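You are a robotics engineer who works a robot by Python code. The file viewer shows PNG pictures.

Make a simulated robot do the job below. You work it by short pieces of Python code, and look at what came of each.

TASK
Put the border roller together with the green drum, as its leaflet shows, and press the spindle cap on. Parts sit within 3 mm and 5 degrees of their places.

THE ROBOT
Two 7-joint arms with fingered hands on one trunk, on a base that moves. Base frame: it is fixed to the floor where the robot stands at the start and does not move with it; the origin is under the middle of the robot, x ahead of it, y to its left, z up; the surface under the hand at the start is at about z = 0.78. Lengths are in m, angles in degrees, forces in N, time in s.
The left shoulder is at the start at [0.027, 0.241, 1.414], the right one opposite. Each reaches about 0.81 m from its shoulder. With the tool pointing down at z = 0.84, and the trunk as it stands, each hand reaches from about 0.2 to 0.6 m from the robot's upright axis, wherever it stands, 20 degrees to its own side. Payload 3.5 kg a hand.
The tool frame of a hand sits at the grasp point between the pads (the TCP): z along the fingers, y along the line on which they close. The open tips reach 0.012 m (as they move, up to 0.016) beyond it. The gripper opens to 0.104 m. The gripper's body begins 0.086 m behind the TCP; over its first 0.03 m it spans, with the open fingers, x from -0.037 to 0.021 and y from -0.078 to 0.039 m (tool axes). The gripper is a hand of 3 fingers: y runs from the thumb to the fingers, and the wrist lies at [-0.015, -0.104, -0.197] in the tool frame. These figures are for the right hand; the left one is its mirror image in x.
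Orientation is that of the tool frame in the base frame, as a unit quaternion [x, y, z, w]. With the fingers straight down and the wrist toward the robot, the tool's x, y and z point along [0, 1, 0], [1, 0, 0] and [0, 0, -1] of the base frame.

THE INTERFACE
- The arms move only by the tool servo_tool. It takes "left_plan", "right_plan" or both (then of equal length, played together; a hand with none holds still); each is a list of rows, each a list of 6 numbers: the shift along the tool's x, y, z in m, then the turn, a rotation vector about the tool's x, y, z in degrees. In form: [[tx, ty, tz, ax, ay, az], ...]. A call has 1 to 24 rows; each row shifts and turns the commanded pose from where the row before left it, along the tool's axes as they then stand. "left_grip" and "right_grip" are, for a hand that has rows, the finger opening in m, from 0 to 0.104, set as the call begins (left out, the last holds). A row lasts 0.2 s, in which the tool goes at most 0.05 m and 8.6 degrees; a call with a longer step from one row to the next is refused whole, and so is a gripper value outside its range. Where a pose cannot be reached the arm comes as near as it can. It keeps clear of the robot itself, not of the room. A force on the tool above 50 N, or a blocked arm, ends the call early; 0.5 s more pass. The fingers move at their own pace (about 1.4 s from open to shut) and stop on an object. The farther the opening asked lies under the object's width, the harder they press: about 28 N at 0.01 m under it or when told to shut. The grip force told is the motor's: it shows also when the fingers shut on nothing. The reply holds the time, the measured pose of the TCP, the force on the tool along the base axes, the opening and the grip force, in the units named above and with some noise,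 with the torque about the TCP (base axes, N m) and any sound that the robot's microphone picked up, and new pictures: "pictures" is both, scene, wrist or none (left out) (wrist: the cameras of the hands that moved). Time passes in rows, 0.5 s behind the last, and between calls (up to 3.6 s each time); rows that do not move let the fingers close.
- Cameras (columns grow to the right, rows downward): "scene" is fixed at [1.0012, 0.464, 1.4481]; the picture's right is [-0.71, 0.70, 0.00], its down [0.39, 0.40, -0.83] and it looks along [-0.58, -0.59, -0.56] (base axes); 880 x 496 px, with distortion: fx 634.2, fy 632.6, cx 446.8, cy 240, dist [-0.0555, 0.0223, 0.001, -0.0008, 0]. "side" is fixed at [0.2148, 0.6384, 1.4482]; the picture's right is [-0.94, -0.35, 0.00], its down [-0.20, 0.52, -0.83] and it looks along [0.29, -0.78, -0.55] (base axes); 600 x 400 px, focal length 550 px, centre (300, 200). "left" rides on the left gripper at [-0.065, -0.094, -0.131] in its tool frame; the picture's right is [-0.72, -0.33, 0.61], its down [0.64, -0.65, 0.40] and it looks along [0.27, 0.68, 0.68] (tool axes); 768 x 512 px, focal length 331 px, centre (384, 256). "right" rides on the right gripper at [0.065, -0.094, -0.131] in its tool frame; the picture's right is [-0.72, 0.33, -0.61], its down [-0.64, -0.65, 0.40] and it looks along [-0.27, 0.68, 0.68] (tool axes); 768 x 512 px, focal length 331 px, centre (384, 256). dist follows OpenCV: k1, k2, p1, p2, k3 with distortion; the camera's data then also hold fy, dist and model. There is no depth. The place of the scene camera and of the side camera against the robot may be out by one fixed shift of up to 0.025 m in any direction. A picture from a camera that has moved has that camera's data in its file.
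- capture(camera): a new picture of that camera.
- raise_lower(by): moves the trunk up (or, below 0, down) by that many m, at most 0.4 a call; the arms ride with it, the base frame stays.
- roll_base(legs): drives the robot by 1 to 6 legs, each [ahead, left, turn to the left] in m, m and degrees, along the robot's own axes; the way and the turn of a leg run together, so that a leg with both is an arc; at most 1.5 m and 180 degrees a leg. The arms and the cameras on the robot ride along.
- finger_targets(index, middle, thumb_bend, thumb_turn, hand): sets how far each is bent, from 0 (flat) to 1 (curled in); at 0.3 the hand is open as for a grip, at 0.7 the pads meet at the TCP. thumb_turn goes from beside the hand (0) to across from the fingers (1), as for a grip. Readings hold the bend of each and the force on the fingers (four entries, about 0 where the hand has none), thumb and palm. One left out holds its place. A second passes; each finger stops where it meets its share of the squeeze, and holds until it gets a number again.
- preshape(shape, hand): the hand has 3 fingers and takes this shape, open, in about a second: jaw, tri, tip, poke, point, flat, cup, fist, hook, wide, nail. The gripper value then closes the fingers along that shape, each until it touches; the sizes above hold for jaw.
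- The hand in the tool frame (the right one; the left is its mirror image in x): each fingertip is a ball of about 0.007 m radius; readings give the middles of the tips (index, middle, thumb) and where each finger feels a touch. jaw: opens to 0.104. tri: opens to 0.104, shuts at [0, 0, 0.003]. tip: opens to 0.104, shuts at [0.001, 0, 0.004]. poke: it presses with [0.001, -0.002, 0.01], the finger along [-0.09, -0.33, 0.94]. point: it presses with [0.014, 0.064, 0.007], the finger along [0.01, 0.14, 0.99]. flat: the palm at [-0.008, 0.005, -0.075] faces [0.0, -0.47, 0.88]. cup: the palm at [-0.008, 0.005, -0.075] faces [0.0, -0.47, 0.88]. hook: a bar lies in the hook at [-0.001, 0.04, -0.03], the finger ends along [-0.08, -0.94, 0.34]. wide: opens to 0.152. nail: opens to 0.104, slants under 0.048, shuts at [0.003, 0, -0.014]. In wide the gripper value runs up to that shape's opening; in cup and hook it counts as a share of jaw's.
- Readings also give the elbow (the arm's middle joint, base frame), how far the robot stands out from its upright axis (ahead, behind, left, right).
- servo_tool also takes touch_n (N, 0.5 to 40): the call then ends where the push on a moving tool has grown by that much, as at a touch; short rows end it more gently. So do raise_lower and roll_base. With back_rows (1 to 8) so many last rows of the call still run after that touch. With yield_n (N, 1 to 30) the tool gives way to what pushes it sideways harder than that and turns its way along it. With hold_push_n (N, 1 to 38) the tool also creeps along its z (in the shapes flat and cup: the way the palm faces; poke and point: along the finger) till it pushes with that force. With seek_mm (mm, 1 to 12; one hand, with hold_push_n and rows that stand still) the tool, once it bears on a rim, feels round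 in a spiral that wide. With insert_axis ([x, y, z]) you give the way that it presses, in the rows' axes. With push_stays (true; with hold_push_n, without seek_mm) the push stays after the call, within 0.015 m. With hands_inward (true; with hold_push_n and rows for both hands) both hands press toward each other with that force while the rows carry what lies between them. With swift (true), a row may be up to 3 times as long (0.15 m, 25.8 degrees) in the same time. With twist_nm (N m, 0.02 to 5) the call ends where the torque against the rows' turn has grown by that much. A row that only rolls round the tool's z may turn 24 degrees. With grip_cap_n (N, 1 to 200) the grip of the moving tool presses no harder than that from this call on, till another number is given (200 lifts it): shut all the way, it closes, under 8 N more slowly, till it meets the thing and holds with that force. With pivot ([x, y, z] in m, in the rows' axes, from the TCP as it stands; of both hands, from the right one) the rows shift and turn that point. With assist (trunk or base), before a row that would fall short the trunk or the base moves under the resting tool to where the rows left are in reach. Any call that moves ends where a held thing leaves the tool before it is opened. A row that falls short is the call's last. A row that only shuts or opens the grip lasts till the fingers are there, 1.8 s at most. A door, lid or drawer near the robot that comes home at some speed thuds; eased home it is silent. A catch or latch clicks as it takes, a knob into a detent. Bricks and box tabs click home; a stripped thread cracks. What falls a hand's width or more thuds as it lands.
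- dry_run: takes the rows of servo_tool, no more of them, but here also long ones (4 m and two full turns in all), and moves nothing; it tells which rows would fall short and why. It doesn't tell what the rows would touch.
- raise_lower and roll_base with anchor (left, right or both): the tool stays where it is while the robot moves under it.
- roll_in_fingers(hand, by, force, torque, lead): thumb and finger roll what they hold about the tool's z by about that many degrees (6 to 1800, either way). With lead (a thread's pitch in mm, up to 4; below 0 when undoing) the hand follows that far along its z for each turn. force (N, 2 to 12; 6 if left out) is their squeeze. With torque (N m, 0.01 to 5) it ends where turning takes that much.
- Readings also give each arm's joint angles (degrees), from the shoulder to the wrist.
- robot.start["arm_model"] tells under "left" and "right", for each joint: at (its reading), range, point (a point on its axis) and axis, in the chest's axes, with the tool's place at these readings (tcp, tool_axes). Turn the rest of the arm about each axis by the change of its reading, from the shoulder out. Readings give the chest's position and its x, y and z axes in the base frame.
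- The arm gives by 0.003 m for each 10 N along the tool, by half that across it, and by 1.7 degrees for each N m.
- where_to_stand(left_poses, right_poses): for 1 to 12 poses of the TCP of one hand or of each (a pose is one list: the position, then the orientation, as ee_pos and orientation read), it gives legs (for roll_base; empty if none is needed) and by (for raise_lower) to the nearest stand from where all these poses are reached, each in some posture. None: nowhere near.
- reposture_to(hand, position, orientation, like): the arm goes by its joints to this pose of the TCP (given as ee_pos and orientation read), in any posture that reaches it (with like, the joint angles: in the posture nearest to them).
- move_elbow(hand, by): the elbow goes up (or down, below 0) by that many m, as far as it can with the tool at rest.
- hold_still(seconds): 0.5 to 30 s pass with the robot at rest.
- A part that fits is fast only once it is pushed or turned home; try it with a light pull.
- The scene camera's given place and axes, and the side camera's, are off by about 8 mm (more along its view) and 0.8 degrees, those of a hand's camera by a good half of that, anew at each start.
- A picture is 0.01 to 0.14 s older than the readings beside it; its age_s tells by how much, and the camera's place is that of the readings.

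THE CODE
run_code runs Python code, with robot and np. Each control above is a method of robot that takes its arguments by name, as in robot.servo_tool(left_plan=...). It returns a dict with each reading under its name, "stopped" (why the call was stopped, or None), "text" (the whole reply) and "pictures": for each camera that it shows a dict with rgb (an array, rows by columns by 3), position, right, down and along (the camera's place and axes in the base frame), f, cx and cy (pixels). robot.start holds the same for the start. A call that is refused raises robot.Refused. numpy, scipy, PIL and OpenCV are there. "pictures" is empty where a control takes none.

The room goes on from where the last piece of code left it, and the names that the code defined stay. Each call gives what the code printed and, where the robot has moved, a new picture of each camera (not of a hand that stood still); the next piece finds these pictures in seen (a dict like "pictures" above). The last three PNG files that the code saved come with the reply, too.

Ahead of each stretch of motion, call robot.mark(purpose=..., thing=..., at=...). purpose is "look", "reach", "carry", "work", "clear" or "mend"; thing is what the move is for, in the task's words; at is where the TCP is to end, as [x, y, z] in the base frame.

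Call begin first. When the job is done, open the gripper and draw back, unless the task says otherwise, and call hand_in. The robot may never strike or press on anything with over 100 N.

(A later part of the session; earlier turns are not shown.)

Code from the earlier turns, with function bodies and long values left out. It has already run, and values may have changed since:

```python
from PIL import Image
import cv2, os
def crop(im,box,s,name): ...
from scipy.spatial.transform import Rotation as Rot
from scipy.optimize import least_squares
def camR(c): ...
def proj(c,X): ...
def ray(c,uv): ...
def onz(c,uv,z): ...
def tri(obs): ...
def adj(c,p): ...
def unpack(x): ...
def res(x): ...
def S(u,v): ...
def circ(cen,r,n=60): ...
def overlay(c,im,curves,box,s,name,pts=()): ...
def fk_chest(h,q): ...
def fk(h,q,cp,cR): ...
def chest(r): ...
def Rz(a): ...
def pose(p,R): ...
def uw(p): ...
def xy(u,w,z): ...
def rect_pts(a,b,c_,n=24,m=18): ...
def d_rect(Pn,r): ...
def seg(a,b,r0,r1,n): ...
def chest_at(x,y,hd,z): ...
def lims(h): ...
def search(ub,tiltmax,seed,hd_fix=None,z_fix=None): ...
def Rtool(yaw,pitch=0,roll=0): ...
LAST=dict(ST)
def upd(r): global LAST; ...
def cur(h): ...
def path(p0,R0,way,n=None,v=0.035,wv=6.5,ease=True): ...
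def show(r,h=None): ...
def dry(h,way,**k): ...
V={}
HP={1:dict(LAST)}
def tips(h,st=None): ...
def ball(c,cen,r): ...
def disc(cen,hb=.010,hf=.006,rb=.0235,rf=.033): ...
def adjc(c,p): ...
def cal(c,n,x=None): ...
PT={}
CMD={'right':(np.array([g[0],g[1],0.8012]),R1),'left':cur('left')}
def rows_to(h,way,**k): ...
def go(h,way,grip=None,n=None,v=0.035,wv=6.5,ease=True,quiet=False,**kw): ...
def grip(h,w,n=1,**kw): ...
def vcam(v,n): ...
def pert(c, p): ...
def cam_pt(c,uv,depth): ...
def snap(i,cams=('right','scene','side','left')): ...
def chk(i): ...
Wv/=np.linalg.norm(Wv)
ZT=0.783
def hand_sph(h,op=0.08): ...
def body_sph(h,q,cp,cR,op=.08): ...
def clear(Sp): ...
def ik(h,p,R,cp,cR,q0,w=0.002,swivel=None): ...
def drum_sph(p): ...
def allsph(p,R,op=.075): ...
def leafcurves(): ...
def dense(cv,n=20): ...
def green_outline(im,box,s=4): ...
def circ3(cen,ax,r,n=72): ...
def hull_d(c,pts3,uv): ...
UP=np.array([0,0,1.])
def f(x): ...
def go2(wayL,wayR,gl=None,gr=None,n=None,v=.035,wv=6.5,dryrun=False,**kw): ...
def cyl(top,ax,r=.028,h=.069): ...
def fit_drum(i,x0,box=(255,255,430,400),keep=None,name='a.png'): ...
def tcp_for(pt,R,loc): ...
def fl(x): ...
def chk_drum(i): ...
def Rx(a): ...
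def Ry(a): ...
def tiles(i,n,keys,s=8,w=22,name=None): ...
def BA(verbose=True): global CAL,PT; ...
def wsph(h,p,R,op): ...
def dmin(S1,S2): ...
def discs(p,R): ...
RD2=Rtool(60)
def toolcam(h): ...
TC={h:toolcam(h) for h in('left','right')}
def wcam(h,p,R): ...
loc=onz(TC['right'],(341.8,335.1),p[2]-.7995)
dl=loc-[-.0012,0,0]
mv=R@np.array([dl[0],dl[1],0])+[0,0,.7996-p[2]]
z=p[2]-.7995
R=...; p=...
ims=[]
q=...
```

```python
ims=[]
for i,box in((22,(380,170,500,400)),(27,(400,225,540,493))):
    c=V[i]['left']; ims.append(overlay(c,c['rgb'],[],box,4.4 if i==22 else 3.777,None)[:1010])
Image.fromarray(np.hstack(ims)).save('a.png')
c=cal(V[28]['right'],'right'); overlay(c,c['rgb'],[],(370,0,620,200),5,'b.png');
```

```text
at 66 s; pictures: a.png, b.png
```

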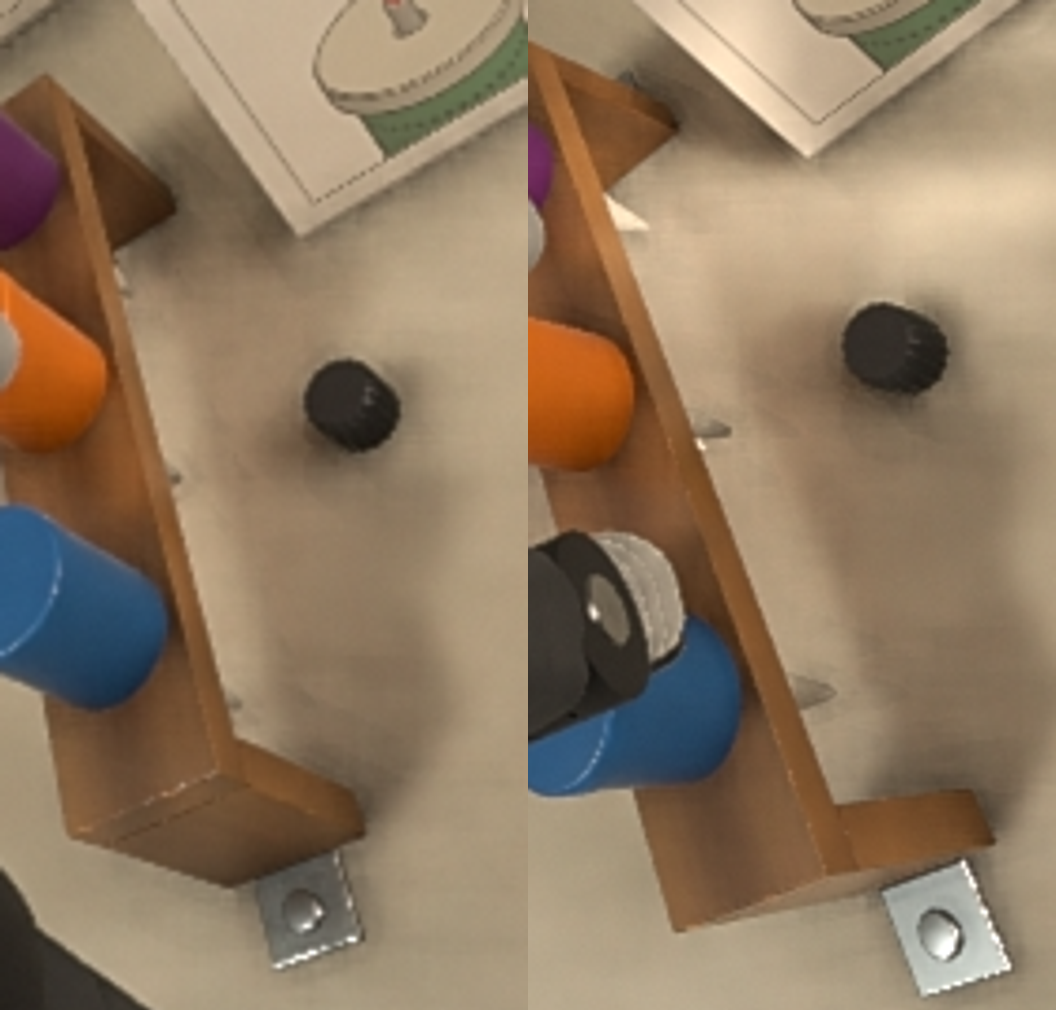

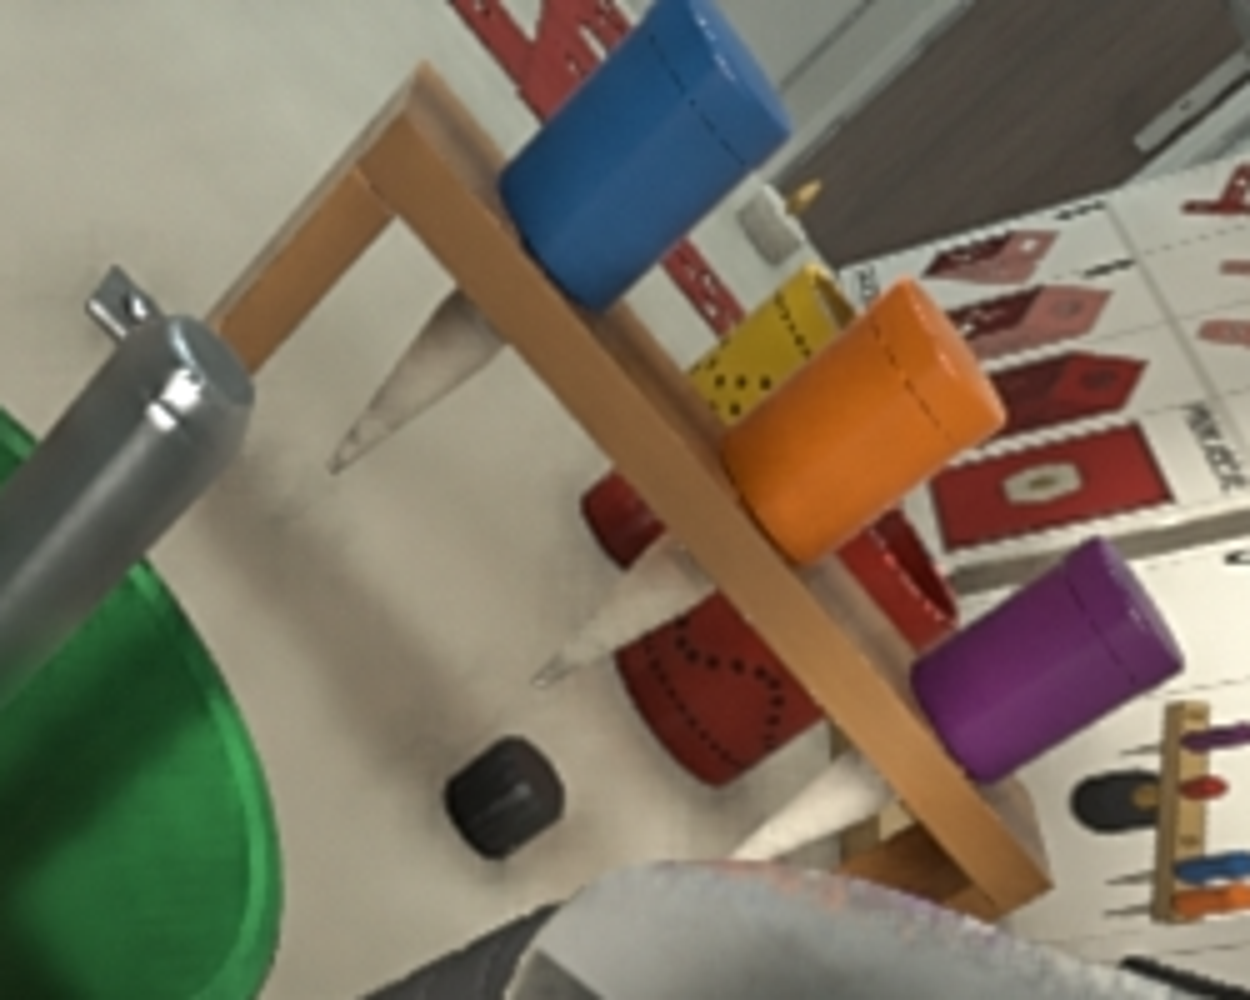

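```python
cA=cal(V[22]['left'],'left');cB=cal(V[27]['left'],'left');cC=cal(V[28]['right'],'right')
n1,e=tri([(cA,np.array((380+220/4.4,170+770/4.4))),(cB,np.array((400+(828-528)/3.777,225+875/3.777))),(cC,np.array((370+408/5,108/5)))]); print(uw(n1),e)
n2,e=tri([(cA,np.array((380+47/4.4,170+75/4.4))),(cC,np.array((370+1053/5,884/5)))]); print(uw(n2),e)
def dark_outline(im,q,w=22,s=6,thr=.5):
    box=(int(q[0])-w,int(q[1])-w,int(q[0])+w,int(q[1])+w)
    I=cv2.resize(im[box[1]:box[3],box[0]:box[2]].astype(np.float32).mean(2),None,fx=s,fy=s,interpolation=cv2.INTER_CUBIC)
    lo=np.percentile(I[w*s-4*s:w*s+4*s,w*s-4*s:w*s+4*s],60); hi=np.percentile(I,60); m=(I<lo+(hi-lo)*thr*.8).astype(np.uint8)
    cs,_=cv2.findContours(m,cv2.RETR_EXTERNAL,cv2.CHAIN_APPROX_NONE); cn=[k for k in cs if cv2.pointPolygonTest(k,(w*s,w*s),False)>=0][0][:,0]
    return (cn[::5]+.5)/s+box[:2]
def capm(x,y,zb,r,h): return np.vstack([circ([x,y,zb+.0005],r,36),circ([x,y,zb+h-.0012],r,36),circ([x,y,zb+h],r-.0012,36)])
obs=[(c,dark_outline(c['rgb'],proj(c,PT['cap'])[0])) for c in(cA,cB,cC,cal(V[27]['right'],'right'),cal(V[11]['right'],'right'))]
def f(x):
    r=[]
    for j,(c,e) in enumerate(obs):
        r+=list(hull_d(c,capm(x[0],x[1],ZT,x[2],x[3]),e+x[4+2*j:6+2*j])*.2)+list(x[4+2*j:6+2*j]/1.2)
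    return r
s=least_squares(f,np.r_[.578,.148,.009,.016,np.zeros(10)],x_scale=np.r_[[.001]*4,np.ones(10)]); print(s.x)
CAP=np.array([s.x[0],s.x[1],ZT]); RCAP,HCAP=s.x[2:4]
w0=uw(n1)[1]
rack=np.vstack([seg(xy(.36,w0+.006,.842),xy(.59,w0+.006,.842),.007,.007,40)]+[seg(PT[k]-[0,0,.012],PT[k]-[0,0,.04],.019,.017,4) for k in('purple','orange','blue')])
for yaw in(-35,-25,-15,-5):
    print(yaw,[(roll,round(float(dmin(wsph('left',CAP+[0,0,.014],Rtool(yaw,0,roll),.036),rack)),3),round(float(clear(wsph('left',CAP+[0,0,.014],Rtool(yaw,0,roll),.036)).min()),3)) for roll in(0,5,10,15)])
```

```text
[0.3681 0.4011 0.8494] [array([0.1, 0.6]), array([-0.4, -1.9]), array([-0.3, -0.8])]
[0.5871 0.401  0.8486] [array([0. , 0.1]), array([0.1, 0. ])]
[ 0.5785  0.1484  0.0112  0.0149  0.7431 -0.9137  0.2482 -1.3727  0.9935 -1.7345 -0.559  -0.7647 -0.2266 -0.5535]
-35 [(0, 0.008, 0.03), (5, 0.016, 0.03), (10, 0.021, 0.031), (15, 0.025, 0.031)]
-25 [(0, 0.006, 0.031), (5, 0.012, 0.031), (10, 0.016, 0.031), (15, 0.019, 0.031)]
-15 [(0, 0.003, 0.03), (5, 0.006, 0.03), (10, 0.01, 0.03), (15, 0.014, 0.03)]
-5 [(0, -0.001, 0.03), (5, 0.002, 0.03), (10, 0.005, 0.03), (15, 0.008, 0.03)]
at 66 s; pictures: none, as the robot has not moved
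```

```python
RC=Rtool(-30,0,8)
SP2=np.array([0.3655,-0.0188,.897])
p0=CMD['right'][0]; away=np.array([.9,-.44,0]); offR=p0-np.array([0.4262,-0.0491,0.7992])
dloc=np.array([-.0012,0,0.]); tg=SP2+[0,0,.0165+.007]-RD2@dloc+offR
wayR=[(p0+away*.004+[0,0,.02],RD2),(p0+away*.005+[0,0,.085],RD2),(p0-away*.018+[0,0,.122],RD2),(tg+[0,0,.003],RD2)]
wayL=[([0.555,0.143,0.92],Rtool(-25,0,9)),(CAP+[0,0,.05]-0.004*Wv,RC)]
d=go2(wayL,wayR,dryrun=True,v=.02)
a=path(*CMD['left'],wayL,n=14);b=path(*CMD['right'],wayR,n=14)
print([(round(float(dmin(wsph('left',p,R,.045),wsph('right',q,Q_,.08))),3),round(float(dmin(wsph('left',p,R,.04),rack)),3)) for p,R in zip(a[1],a[2]) for q,Q_ in [(b[1][-1],RD2)]])
print(np.array([[np.linalg.norm(q[:2]-SP2[:2]),q[2]-.0165] for q in b[1]]).round(3).T)
```

```text
11 every row is in reach
left fingertips at the last pose, as now bent (base frame): [[0.597, 0.126, 0.827], [0.605, 0.14, 0.83], [0.552, 0.158, 0.829]]
right fingertips at the last pose, as now bent (base frame): [[0.379, 0.016, 0.92], [0.393, 0.008, 0.92], [0.346, -0.052, 0.921]]
[(0.072, 0.087), (0.071, 0.082), (0.07, 0.072), (0.07, 0.063), (0.07, 0.055), (0.073, 0.047), (0.075, 0.04), (0.074, 0.034), (0.073, 0.03), (0.069, 0.028), (0.067, 0.028), (0.066, 0.027), (0.065, 0.023), (0.066, 0.023), (0.067, 0.023)]
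[[0.069 0.071 0.073 0.073 0.074 0.074 0.074 0.073 0.067 0.057 0.047 0.035 0.02  0.007 0.001]
 [0.783 0.791 0.805 0.819 0.834 0.848 0.862 0.875 0.891 0.903 0.906 0.907 0.907 0.908 0.908]]
at 66 s; pictures: scene, side
```

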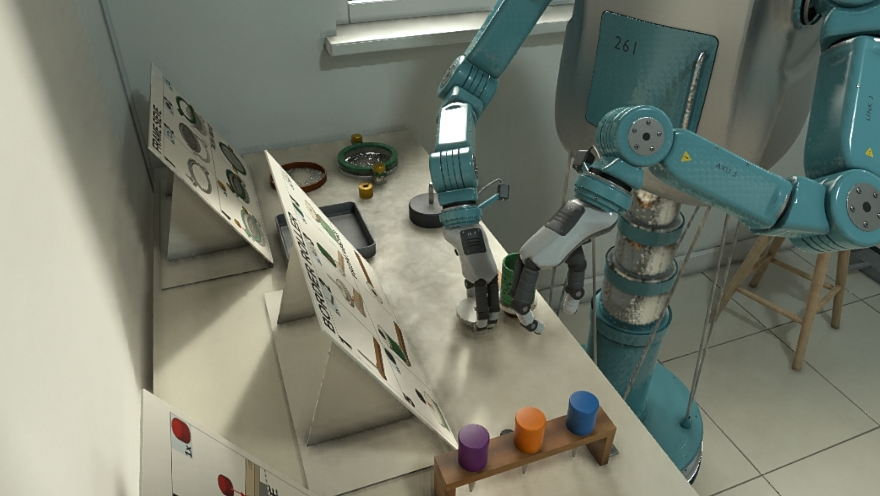

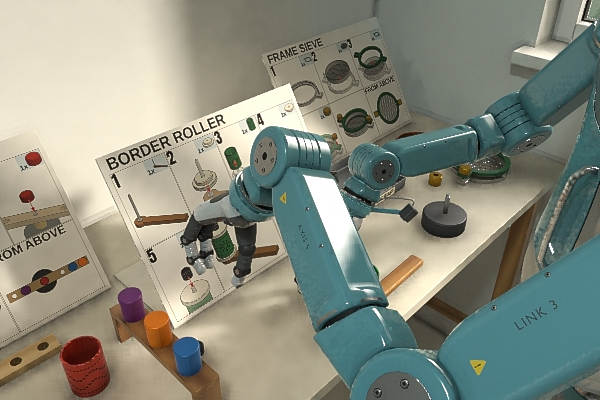

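```python
wayR[2]=(p0-away*.02+[0,0,.127],RD2); wayR[3]=(tg,RD2)
robot.mark(purpose='carry',thing='upper end disc',at=[float(SP2[0]),float(SP2[1]),0.881])
r=go2(wayL,wayR,n=13)
snap(30)
def chk_top(i):
    p,R=cur('right'); tc=TC['right']; im=V[i]['right']['rgb']; q=dloc
    up=R.T@UP; h=p[2]-.8745
    cv=[circ3(q,up,.0327),circ3(q,up,.0055),circ3(q-up*h,up,.0277),circ3(q-up*(p[2]-.804),up,.0277),circ3(q-up*(p[2]-.798),up,.0335)]
    overlay(tc,im,cv,(230,240,450,440),6,'a.png')
    c=cal(V[i]['scene'],'scene'); overlay(c,c['rgb'],[np.array([SP2-[0,0,.1],SP2+[0,0,.04]])],(480,215,560,325),10,'b.png')
chk_top(30)
```

```text
t 69.1 stopped None chest [0.0137, 0.0046, 1.2843] base [-0.0103, 0.005, -0.2]
left {'ee_pos': [0.5748, 0.1433, 0.8314], 'orientation': [0.865, 0.498, 0.058, -0.036], 'ft_force': [-0.1, 0.3, -0.2], 'torque': [0.02, 0.01, 0.0], 'width': 0.0375, 'gripper_force': 0.0, 'finger forces': [0.0, 0.0, 0.1, 0.0, 0.1, 0.0], 'fingertips': [[-0.0062, 0.027, 0.0041], [0.0116, 0.0269, 0.0036], [0.0007, -0.0279, 0.0029]], 'joint angles': [42.4, 17.4, -45.3, 67.3, 28.4, -51.1, 1.7], 'elbow': [0.2369, 0.3138, 1.0657]}
right {'ee_pos': [0.364, -0.0197, 0.9214], 'orientation': [0.258, 0.966, 0.001, 0.001], 'ft_force': [0.8, 0.3, -1.1], 'torque': [-0.01, -0.04, -0.03], 'width': 0.0586, 'gripper_force': 9.9, 'finger forces': [5.9, 4.2, 0.1, 0.0, 10.0, 0.0], 'fingertips': [[0.0061, 0.0371, 0.0041], [-0.0106, 0.0372, 0.0042], [0.0006, -0.0385, 0.0028]], 'joint angles': [30.9, 23.9, -49.9, 116.0, 38.5, -74.5, -0.4], 'elbow': [0.1772, -0.3392, 1.0372]}
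  > right_touch: [[0.0058, 0.0319, 0.0042], [-0.0088, 0.0313, 0.0036], [-0.0005, -0.033, 0.0028]]
  > left joints allow a turn about the tool's z of: [50.0, -90.0]
  > right joints allow a turn about the tool's z of: [90.0, -190.0]
at 69 s; pictures: scene, right, left, side, a.png, b.png
```

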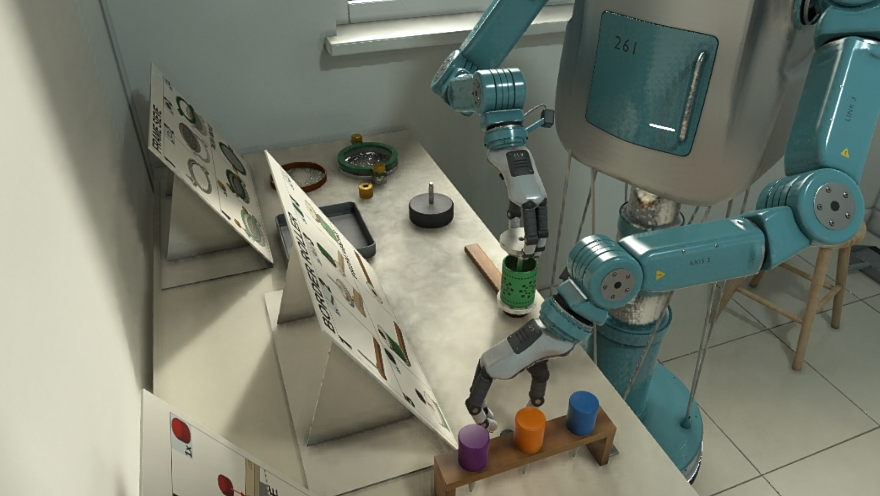

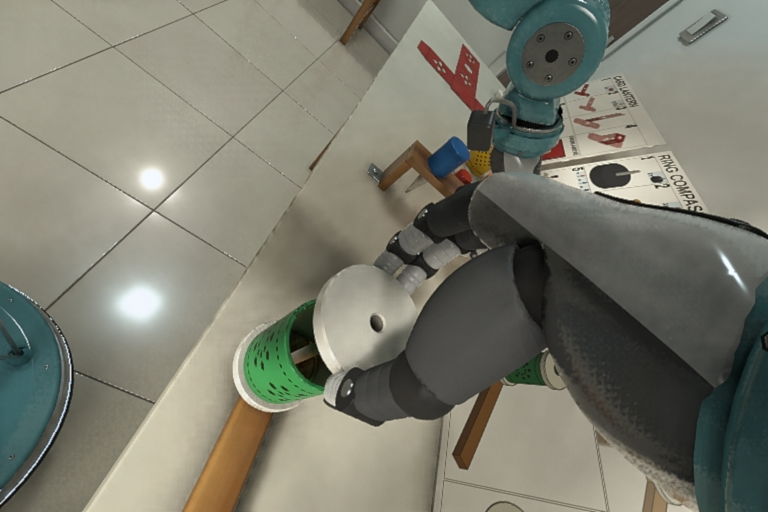

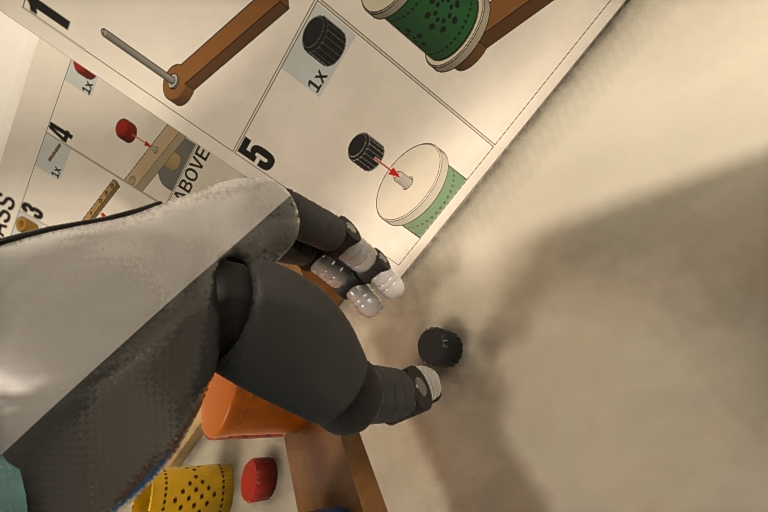

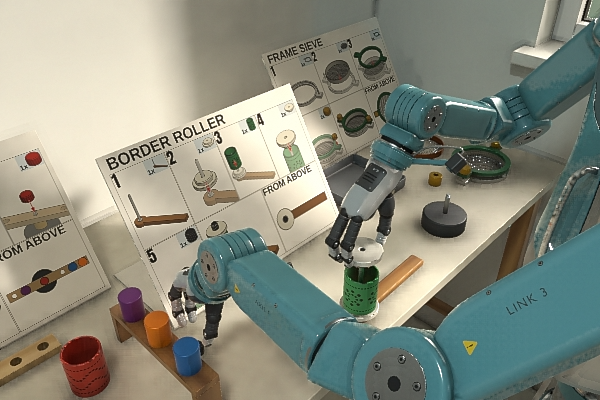

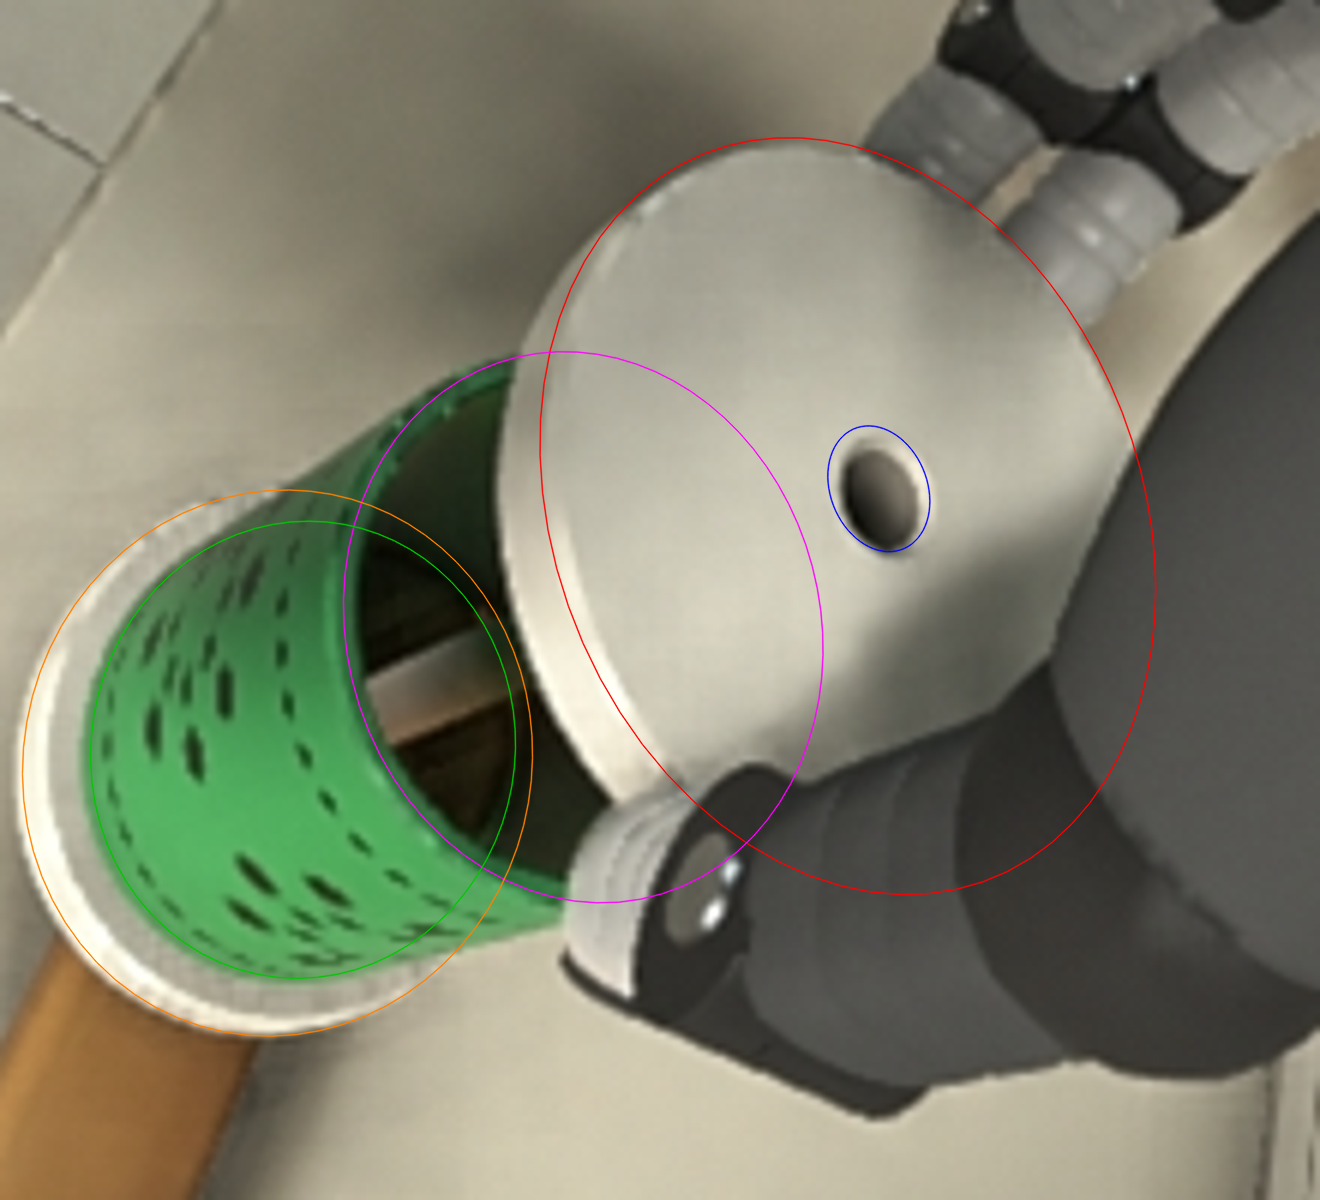

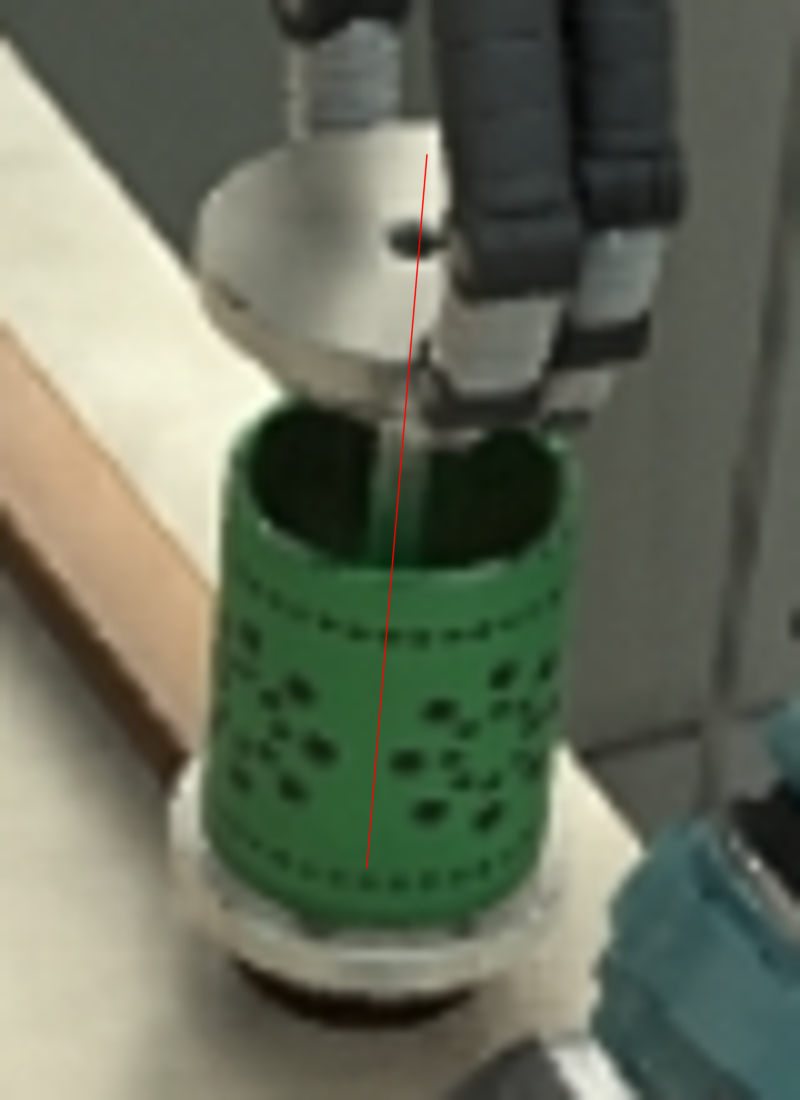

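```python
c=cal(V[30]['side'],'side'); overlay(c,c['rgb'],[np.array([SP2-[0,0,.1],SP2+[0,0,.04]])],(325,220,400,325),11,'a.png');
```

```text
at 69 s; pictures: a.png
```

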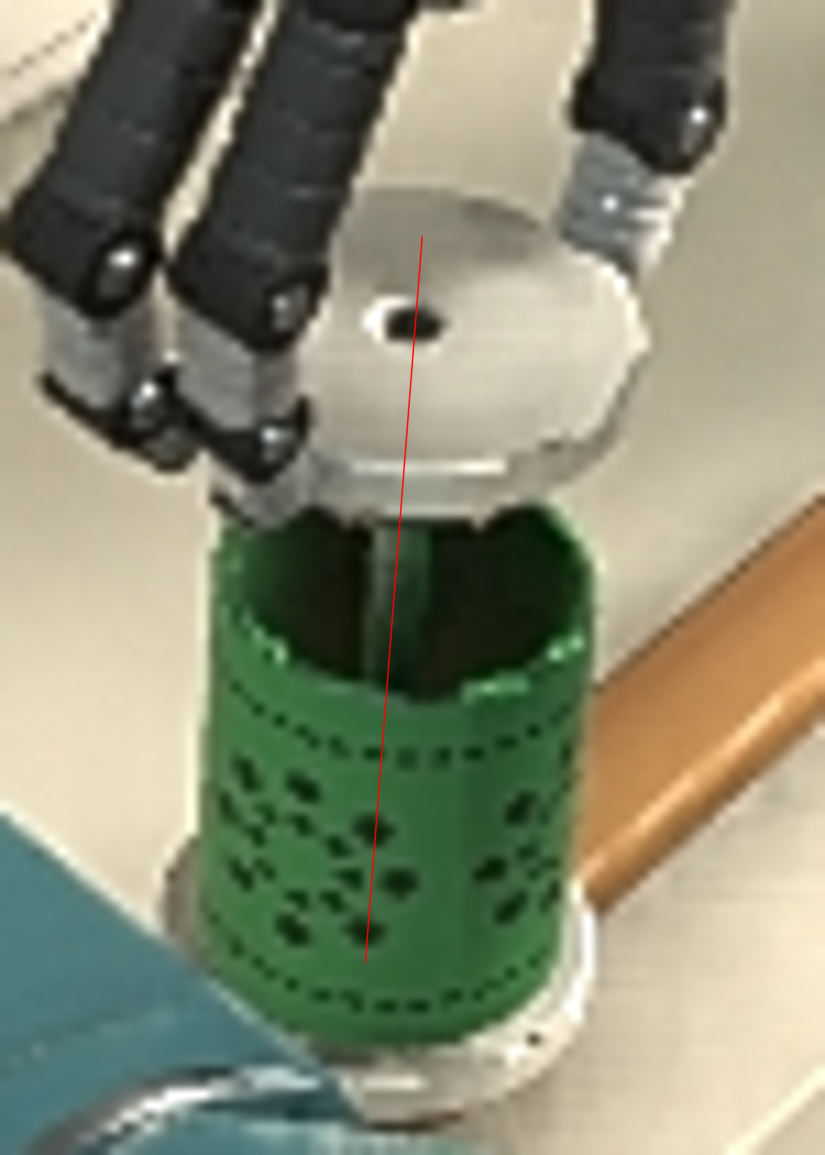

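```python
p0=CMD['right'][0]
r=go('right',[(p0+[-.0013,-.0002,-.005],RD2),(p0+[-.0013,-.0002,-.045],RD2)],n=11,ease=False,touch_n=2.5)
snap(31)
def look_top(i,zs=(.8745,.881)):
    ims=[]
    for n,box in(('scene',(480,220,560,325)),('side',(322,225,402,330))):
        c=cal(V[i][n],n); ims.append(overlay(c,c['rgb'],[circ([SP2[0],SP2[1],z],.0335) for z in zs],box,10,None))
    Image.fromarray(np.hstack(ims)).save('b.png')
look_top(31); overlay(TC['right'],V[31]['right']['rgb'],[],(230,240,450,440),6,'a.png');
```

```text
t 71.8 stopped stopped in row 11 (right hand): the force on the tool changed by as much as was asked; the commanded pose now lies on the row's line, as far along as the tool got chest [0.0136, 0.0047, 1.2843] base [-0.0103, 0.005, -0.2]
right {'ee_pos': [0.3631, -0.019, 0.8846], 'orientation': [0.258, 0.966, 0.001, 0.001], 'ft_force': [0.1, 0.9, 0.3], 'torque': [-0.02, 0.04, 0.01], 'width': 0.0586, 'gripper_force': 10.4, 'finger forces': [5.9, 4.6, 0.0, 0.1, 9.7, 0.0], 'fingertips': [[0.0067, 0.0358, 0.0038], [-0.0106, 0.0372, 0.0042], [0.0006, -0.0385, 0.0028]], 'joint angles': [27.9, 24.1, -51.4, 111.6, 36.3, -68.5, -2.9], 'elbow': [0.1644, -0.34, 1.0274]}
  > right_touch: [[0.0063, 0.0316, 0.0037], [-0.0083, 0.0321, 0.0037], [-0.0009, -0.0328, 0.0033]]
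  > right joints allow a turn about the tool's z of: [80.0, -190.0]
  > stopped in row 11 (right hand): the force on the tool changed by as much as was asked; the commanded pose now lies on the row's line, as far along as the tool got
at 72 s; pictures: scene, right, side, b.png, a.png
```

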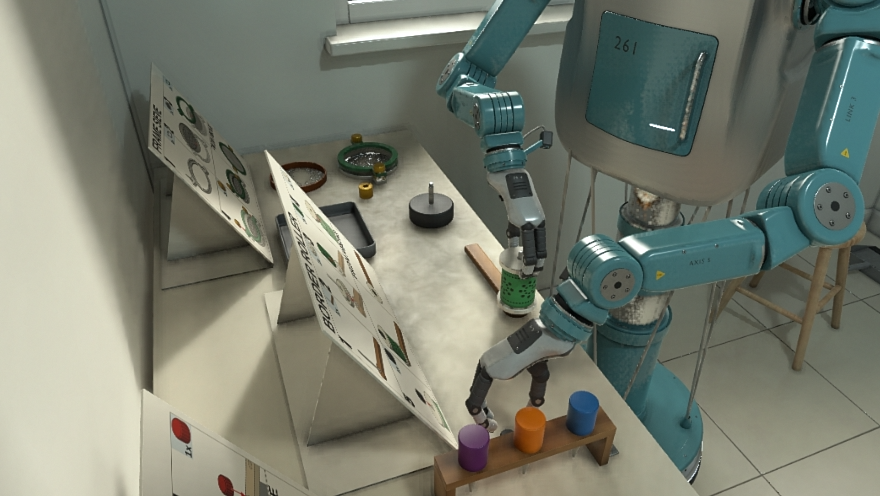

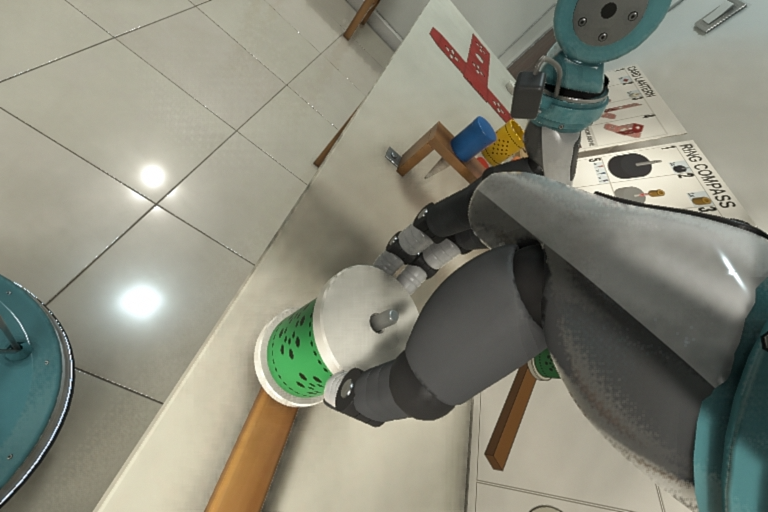

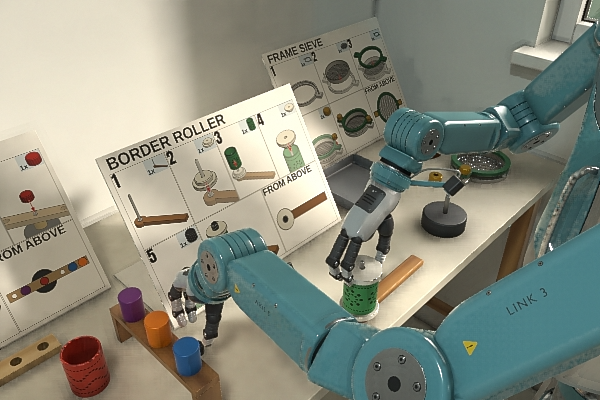

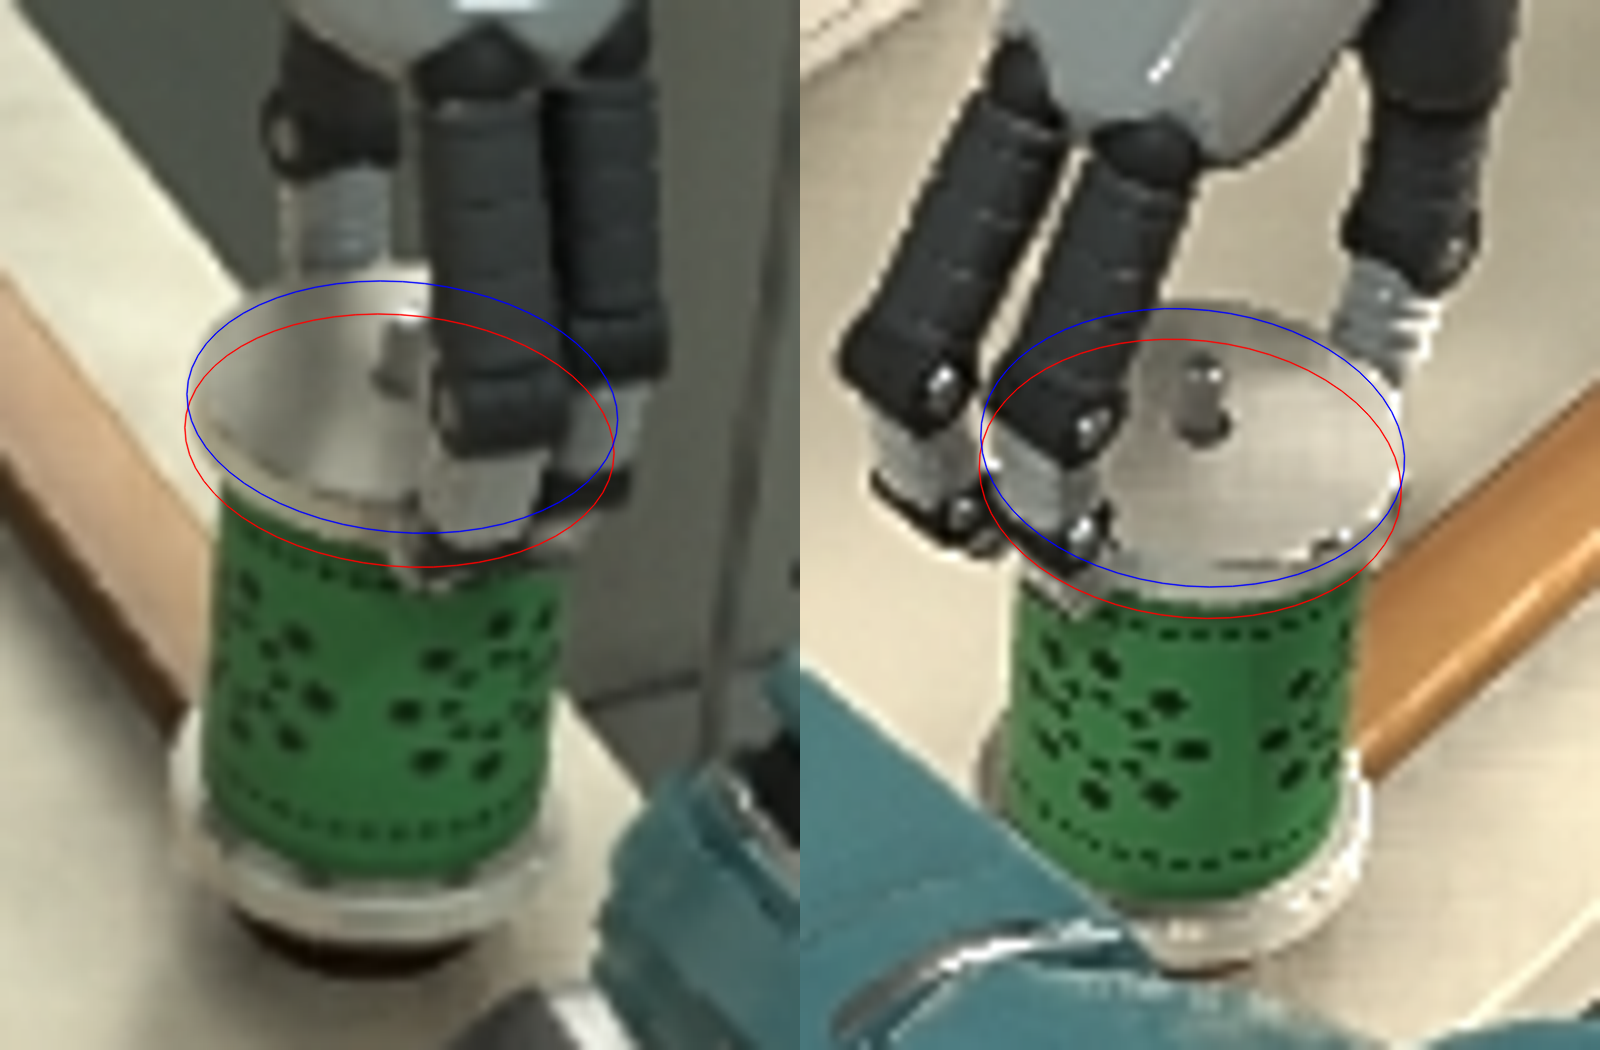

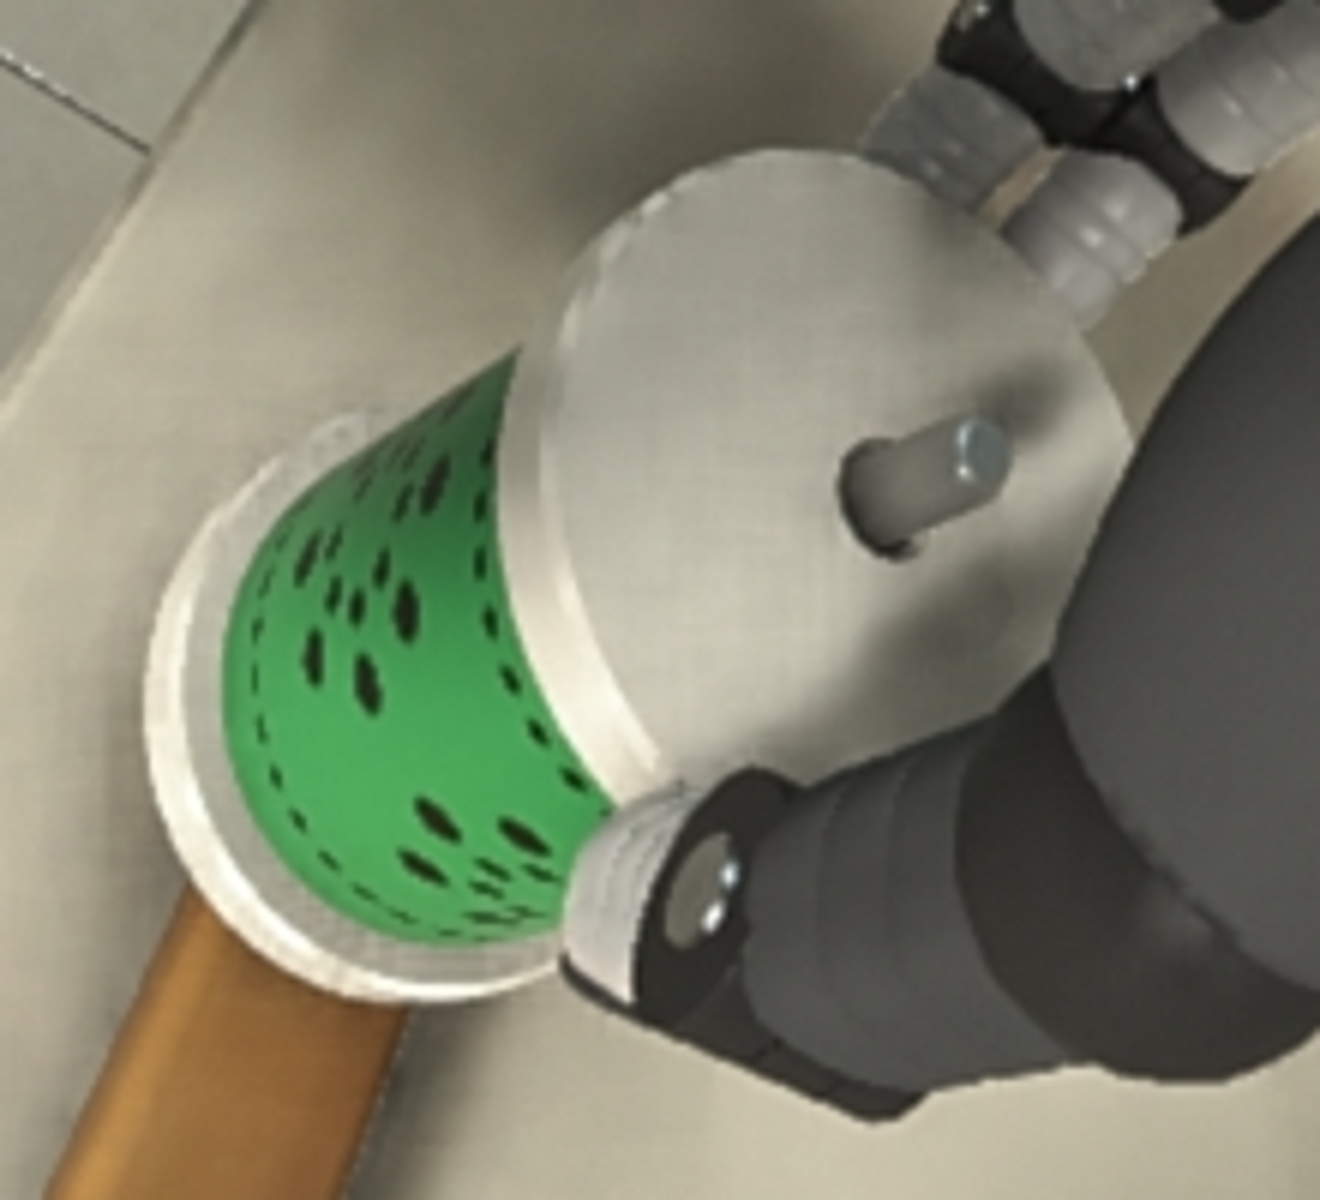

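```python
robot.mark(purpose='clear',thing='upper end disc',at=[0.39,-0.2,1.0])
r=grip('right',0.085)
snap(32); look_top(32); 
tc=TC['left']; im=V[32]['left']['rgb']; p,R=cur('left'); 
e=dark_outline(im,(440,346),w=34,thr=.4); cw=wcam('left',p,R)
def f(x): return np.r_[hull_d(cw,capm(x[0],x[1],ZT,x[2],x[3]),e)*.3,(x[3]-.015)/.001]
s=least_squares(f,[.578,.148,.011,.015],x_scale=.001,loss='soft_l1',f_scale=.3); print(s.x); CAP2=np.array([s.x[0],s.x[1],ZT])
I=overlay(cw,im,[circ(CAP2+[0,0,z],s.x[2]) for z in(0,s.x[3])]+[ball(cw,t,rr) for t,rr in zip(tips('left'),(.007,.007,.008))],(330,250,490,420),7,None)
I=(255*(I/255.)**.6).astype(np.uint8); Image.fromarray(I).save('a.png')
```

```text
t 73.2 stopped None chest [0.0137, 0.0047, 1.2843] base [-0.0103, 0.005, -0.2]
right {'ee_pos': [0.3631, -0.0193, 0.8845], 'orientation': [0.258, 0.966, 0.001, 0.001], 'ft_force': [-0.8, 0.0, -0.3], 'torque': [0.02, 0.02, 0.04], 'width': 0.0843, 'gripper_force': 0.0, 'finger forces': [0.0, 0.0, 0.0, 0.1, 0.0, 0.1], 'fingertips': [[0.0067, 0.0492, 0.004], [-0.0105, 0.0489, 0.004], [0.0, -0.052, 0.0032]], 'joint angles': [27.8, 24.2, -51.4, 111.7, 36.4, -68.5, -2.9], 'elbow': [0.164, -0.3405, 1.0283]}
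  > right joints allow a turn about the tool's z of: [80.0, -190.0]
[0.5765 0.1492 0.0115 0.0133]
at 73 s; pictures: scene, right, side, b.png, a.png
```

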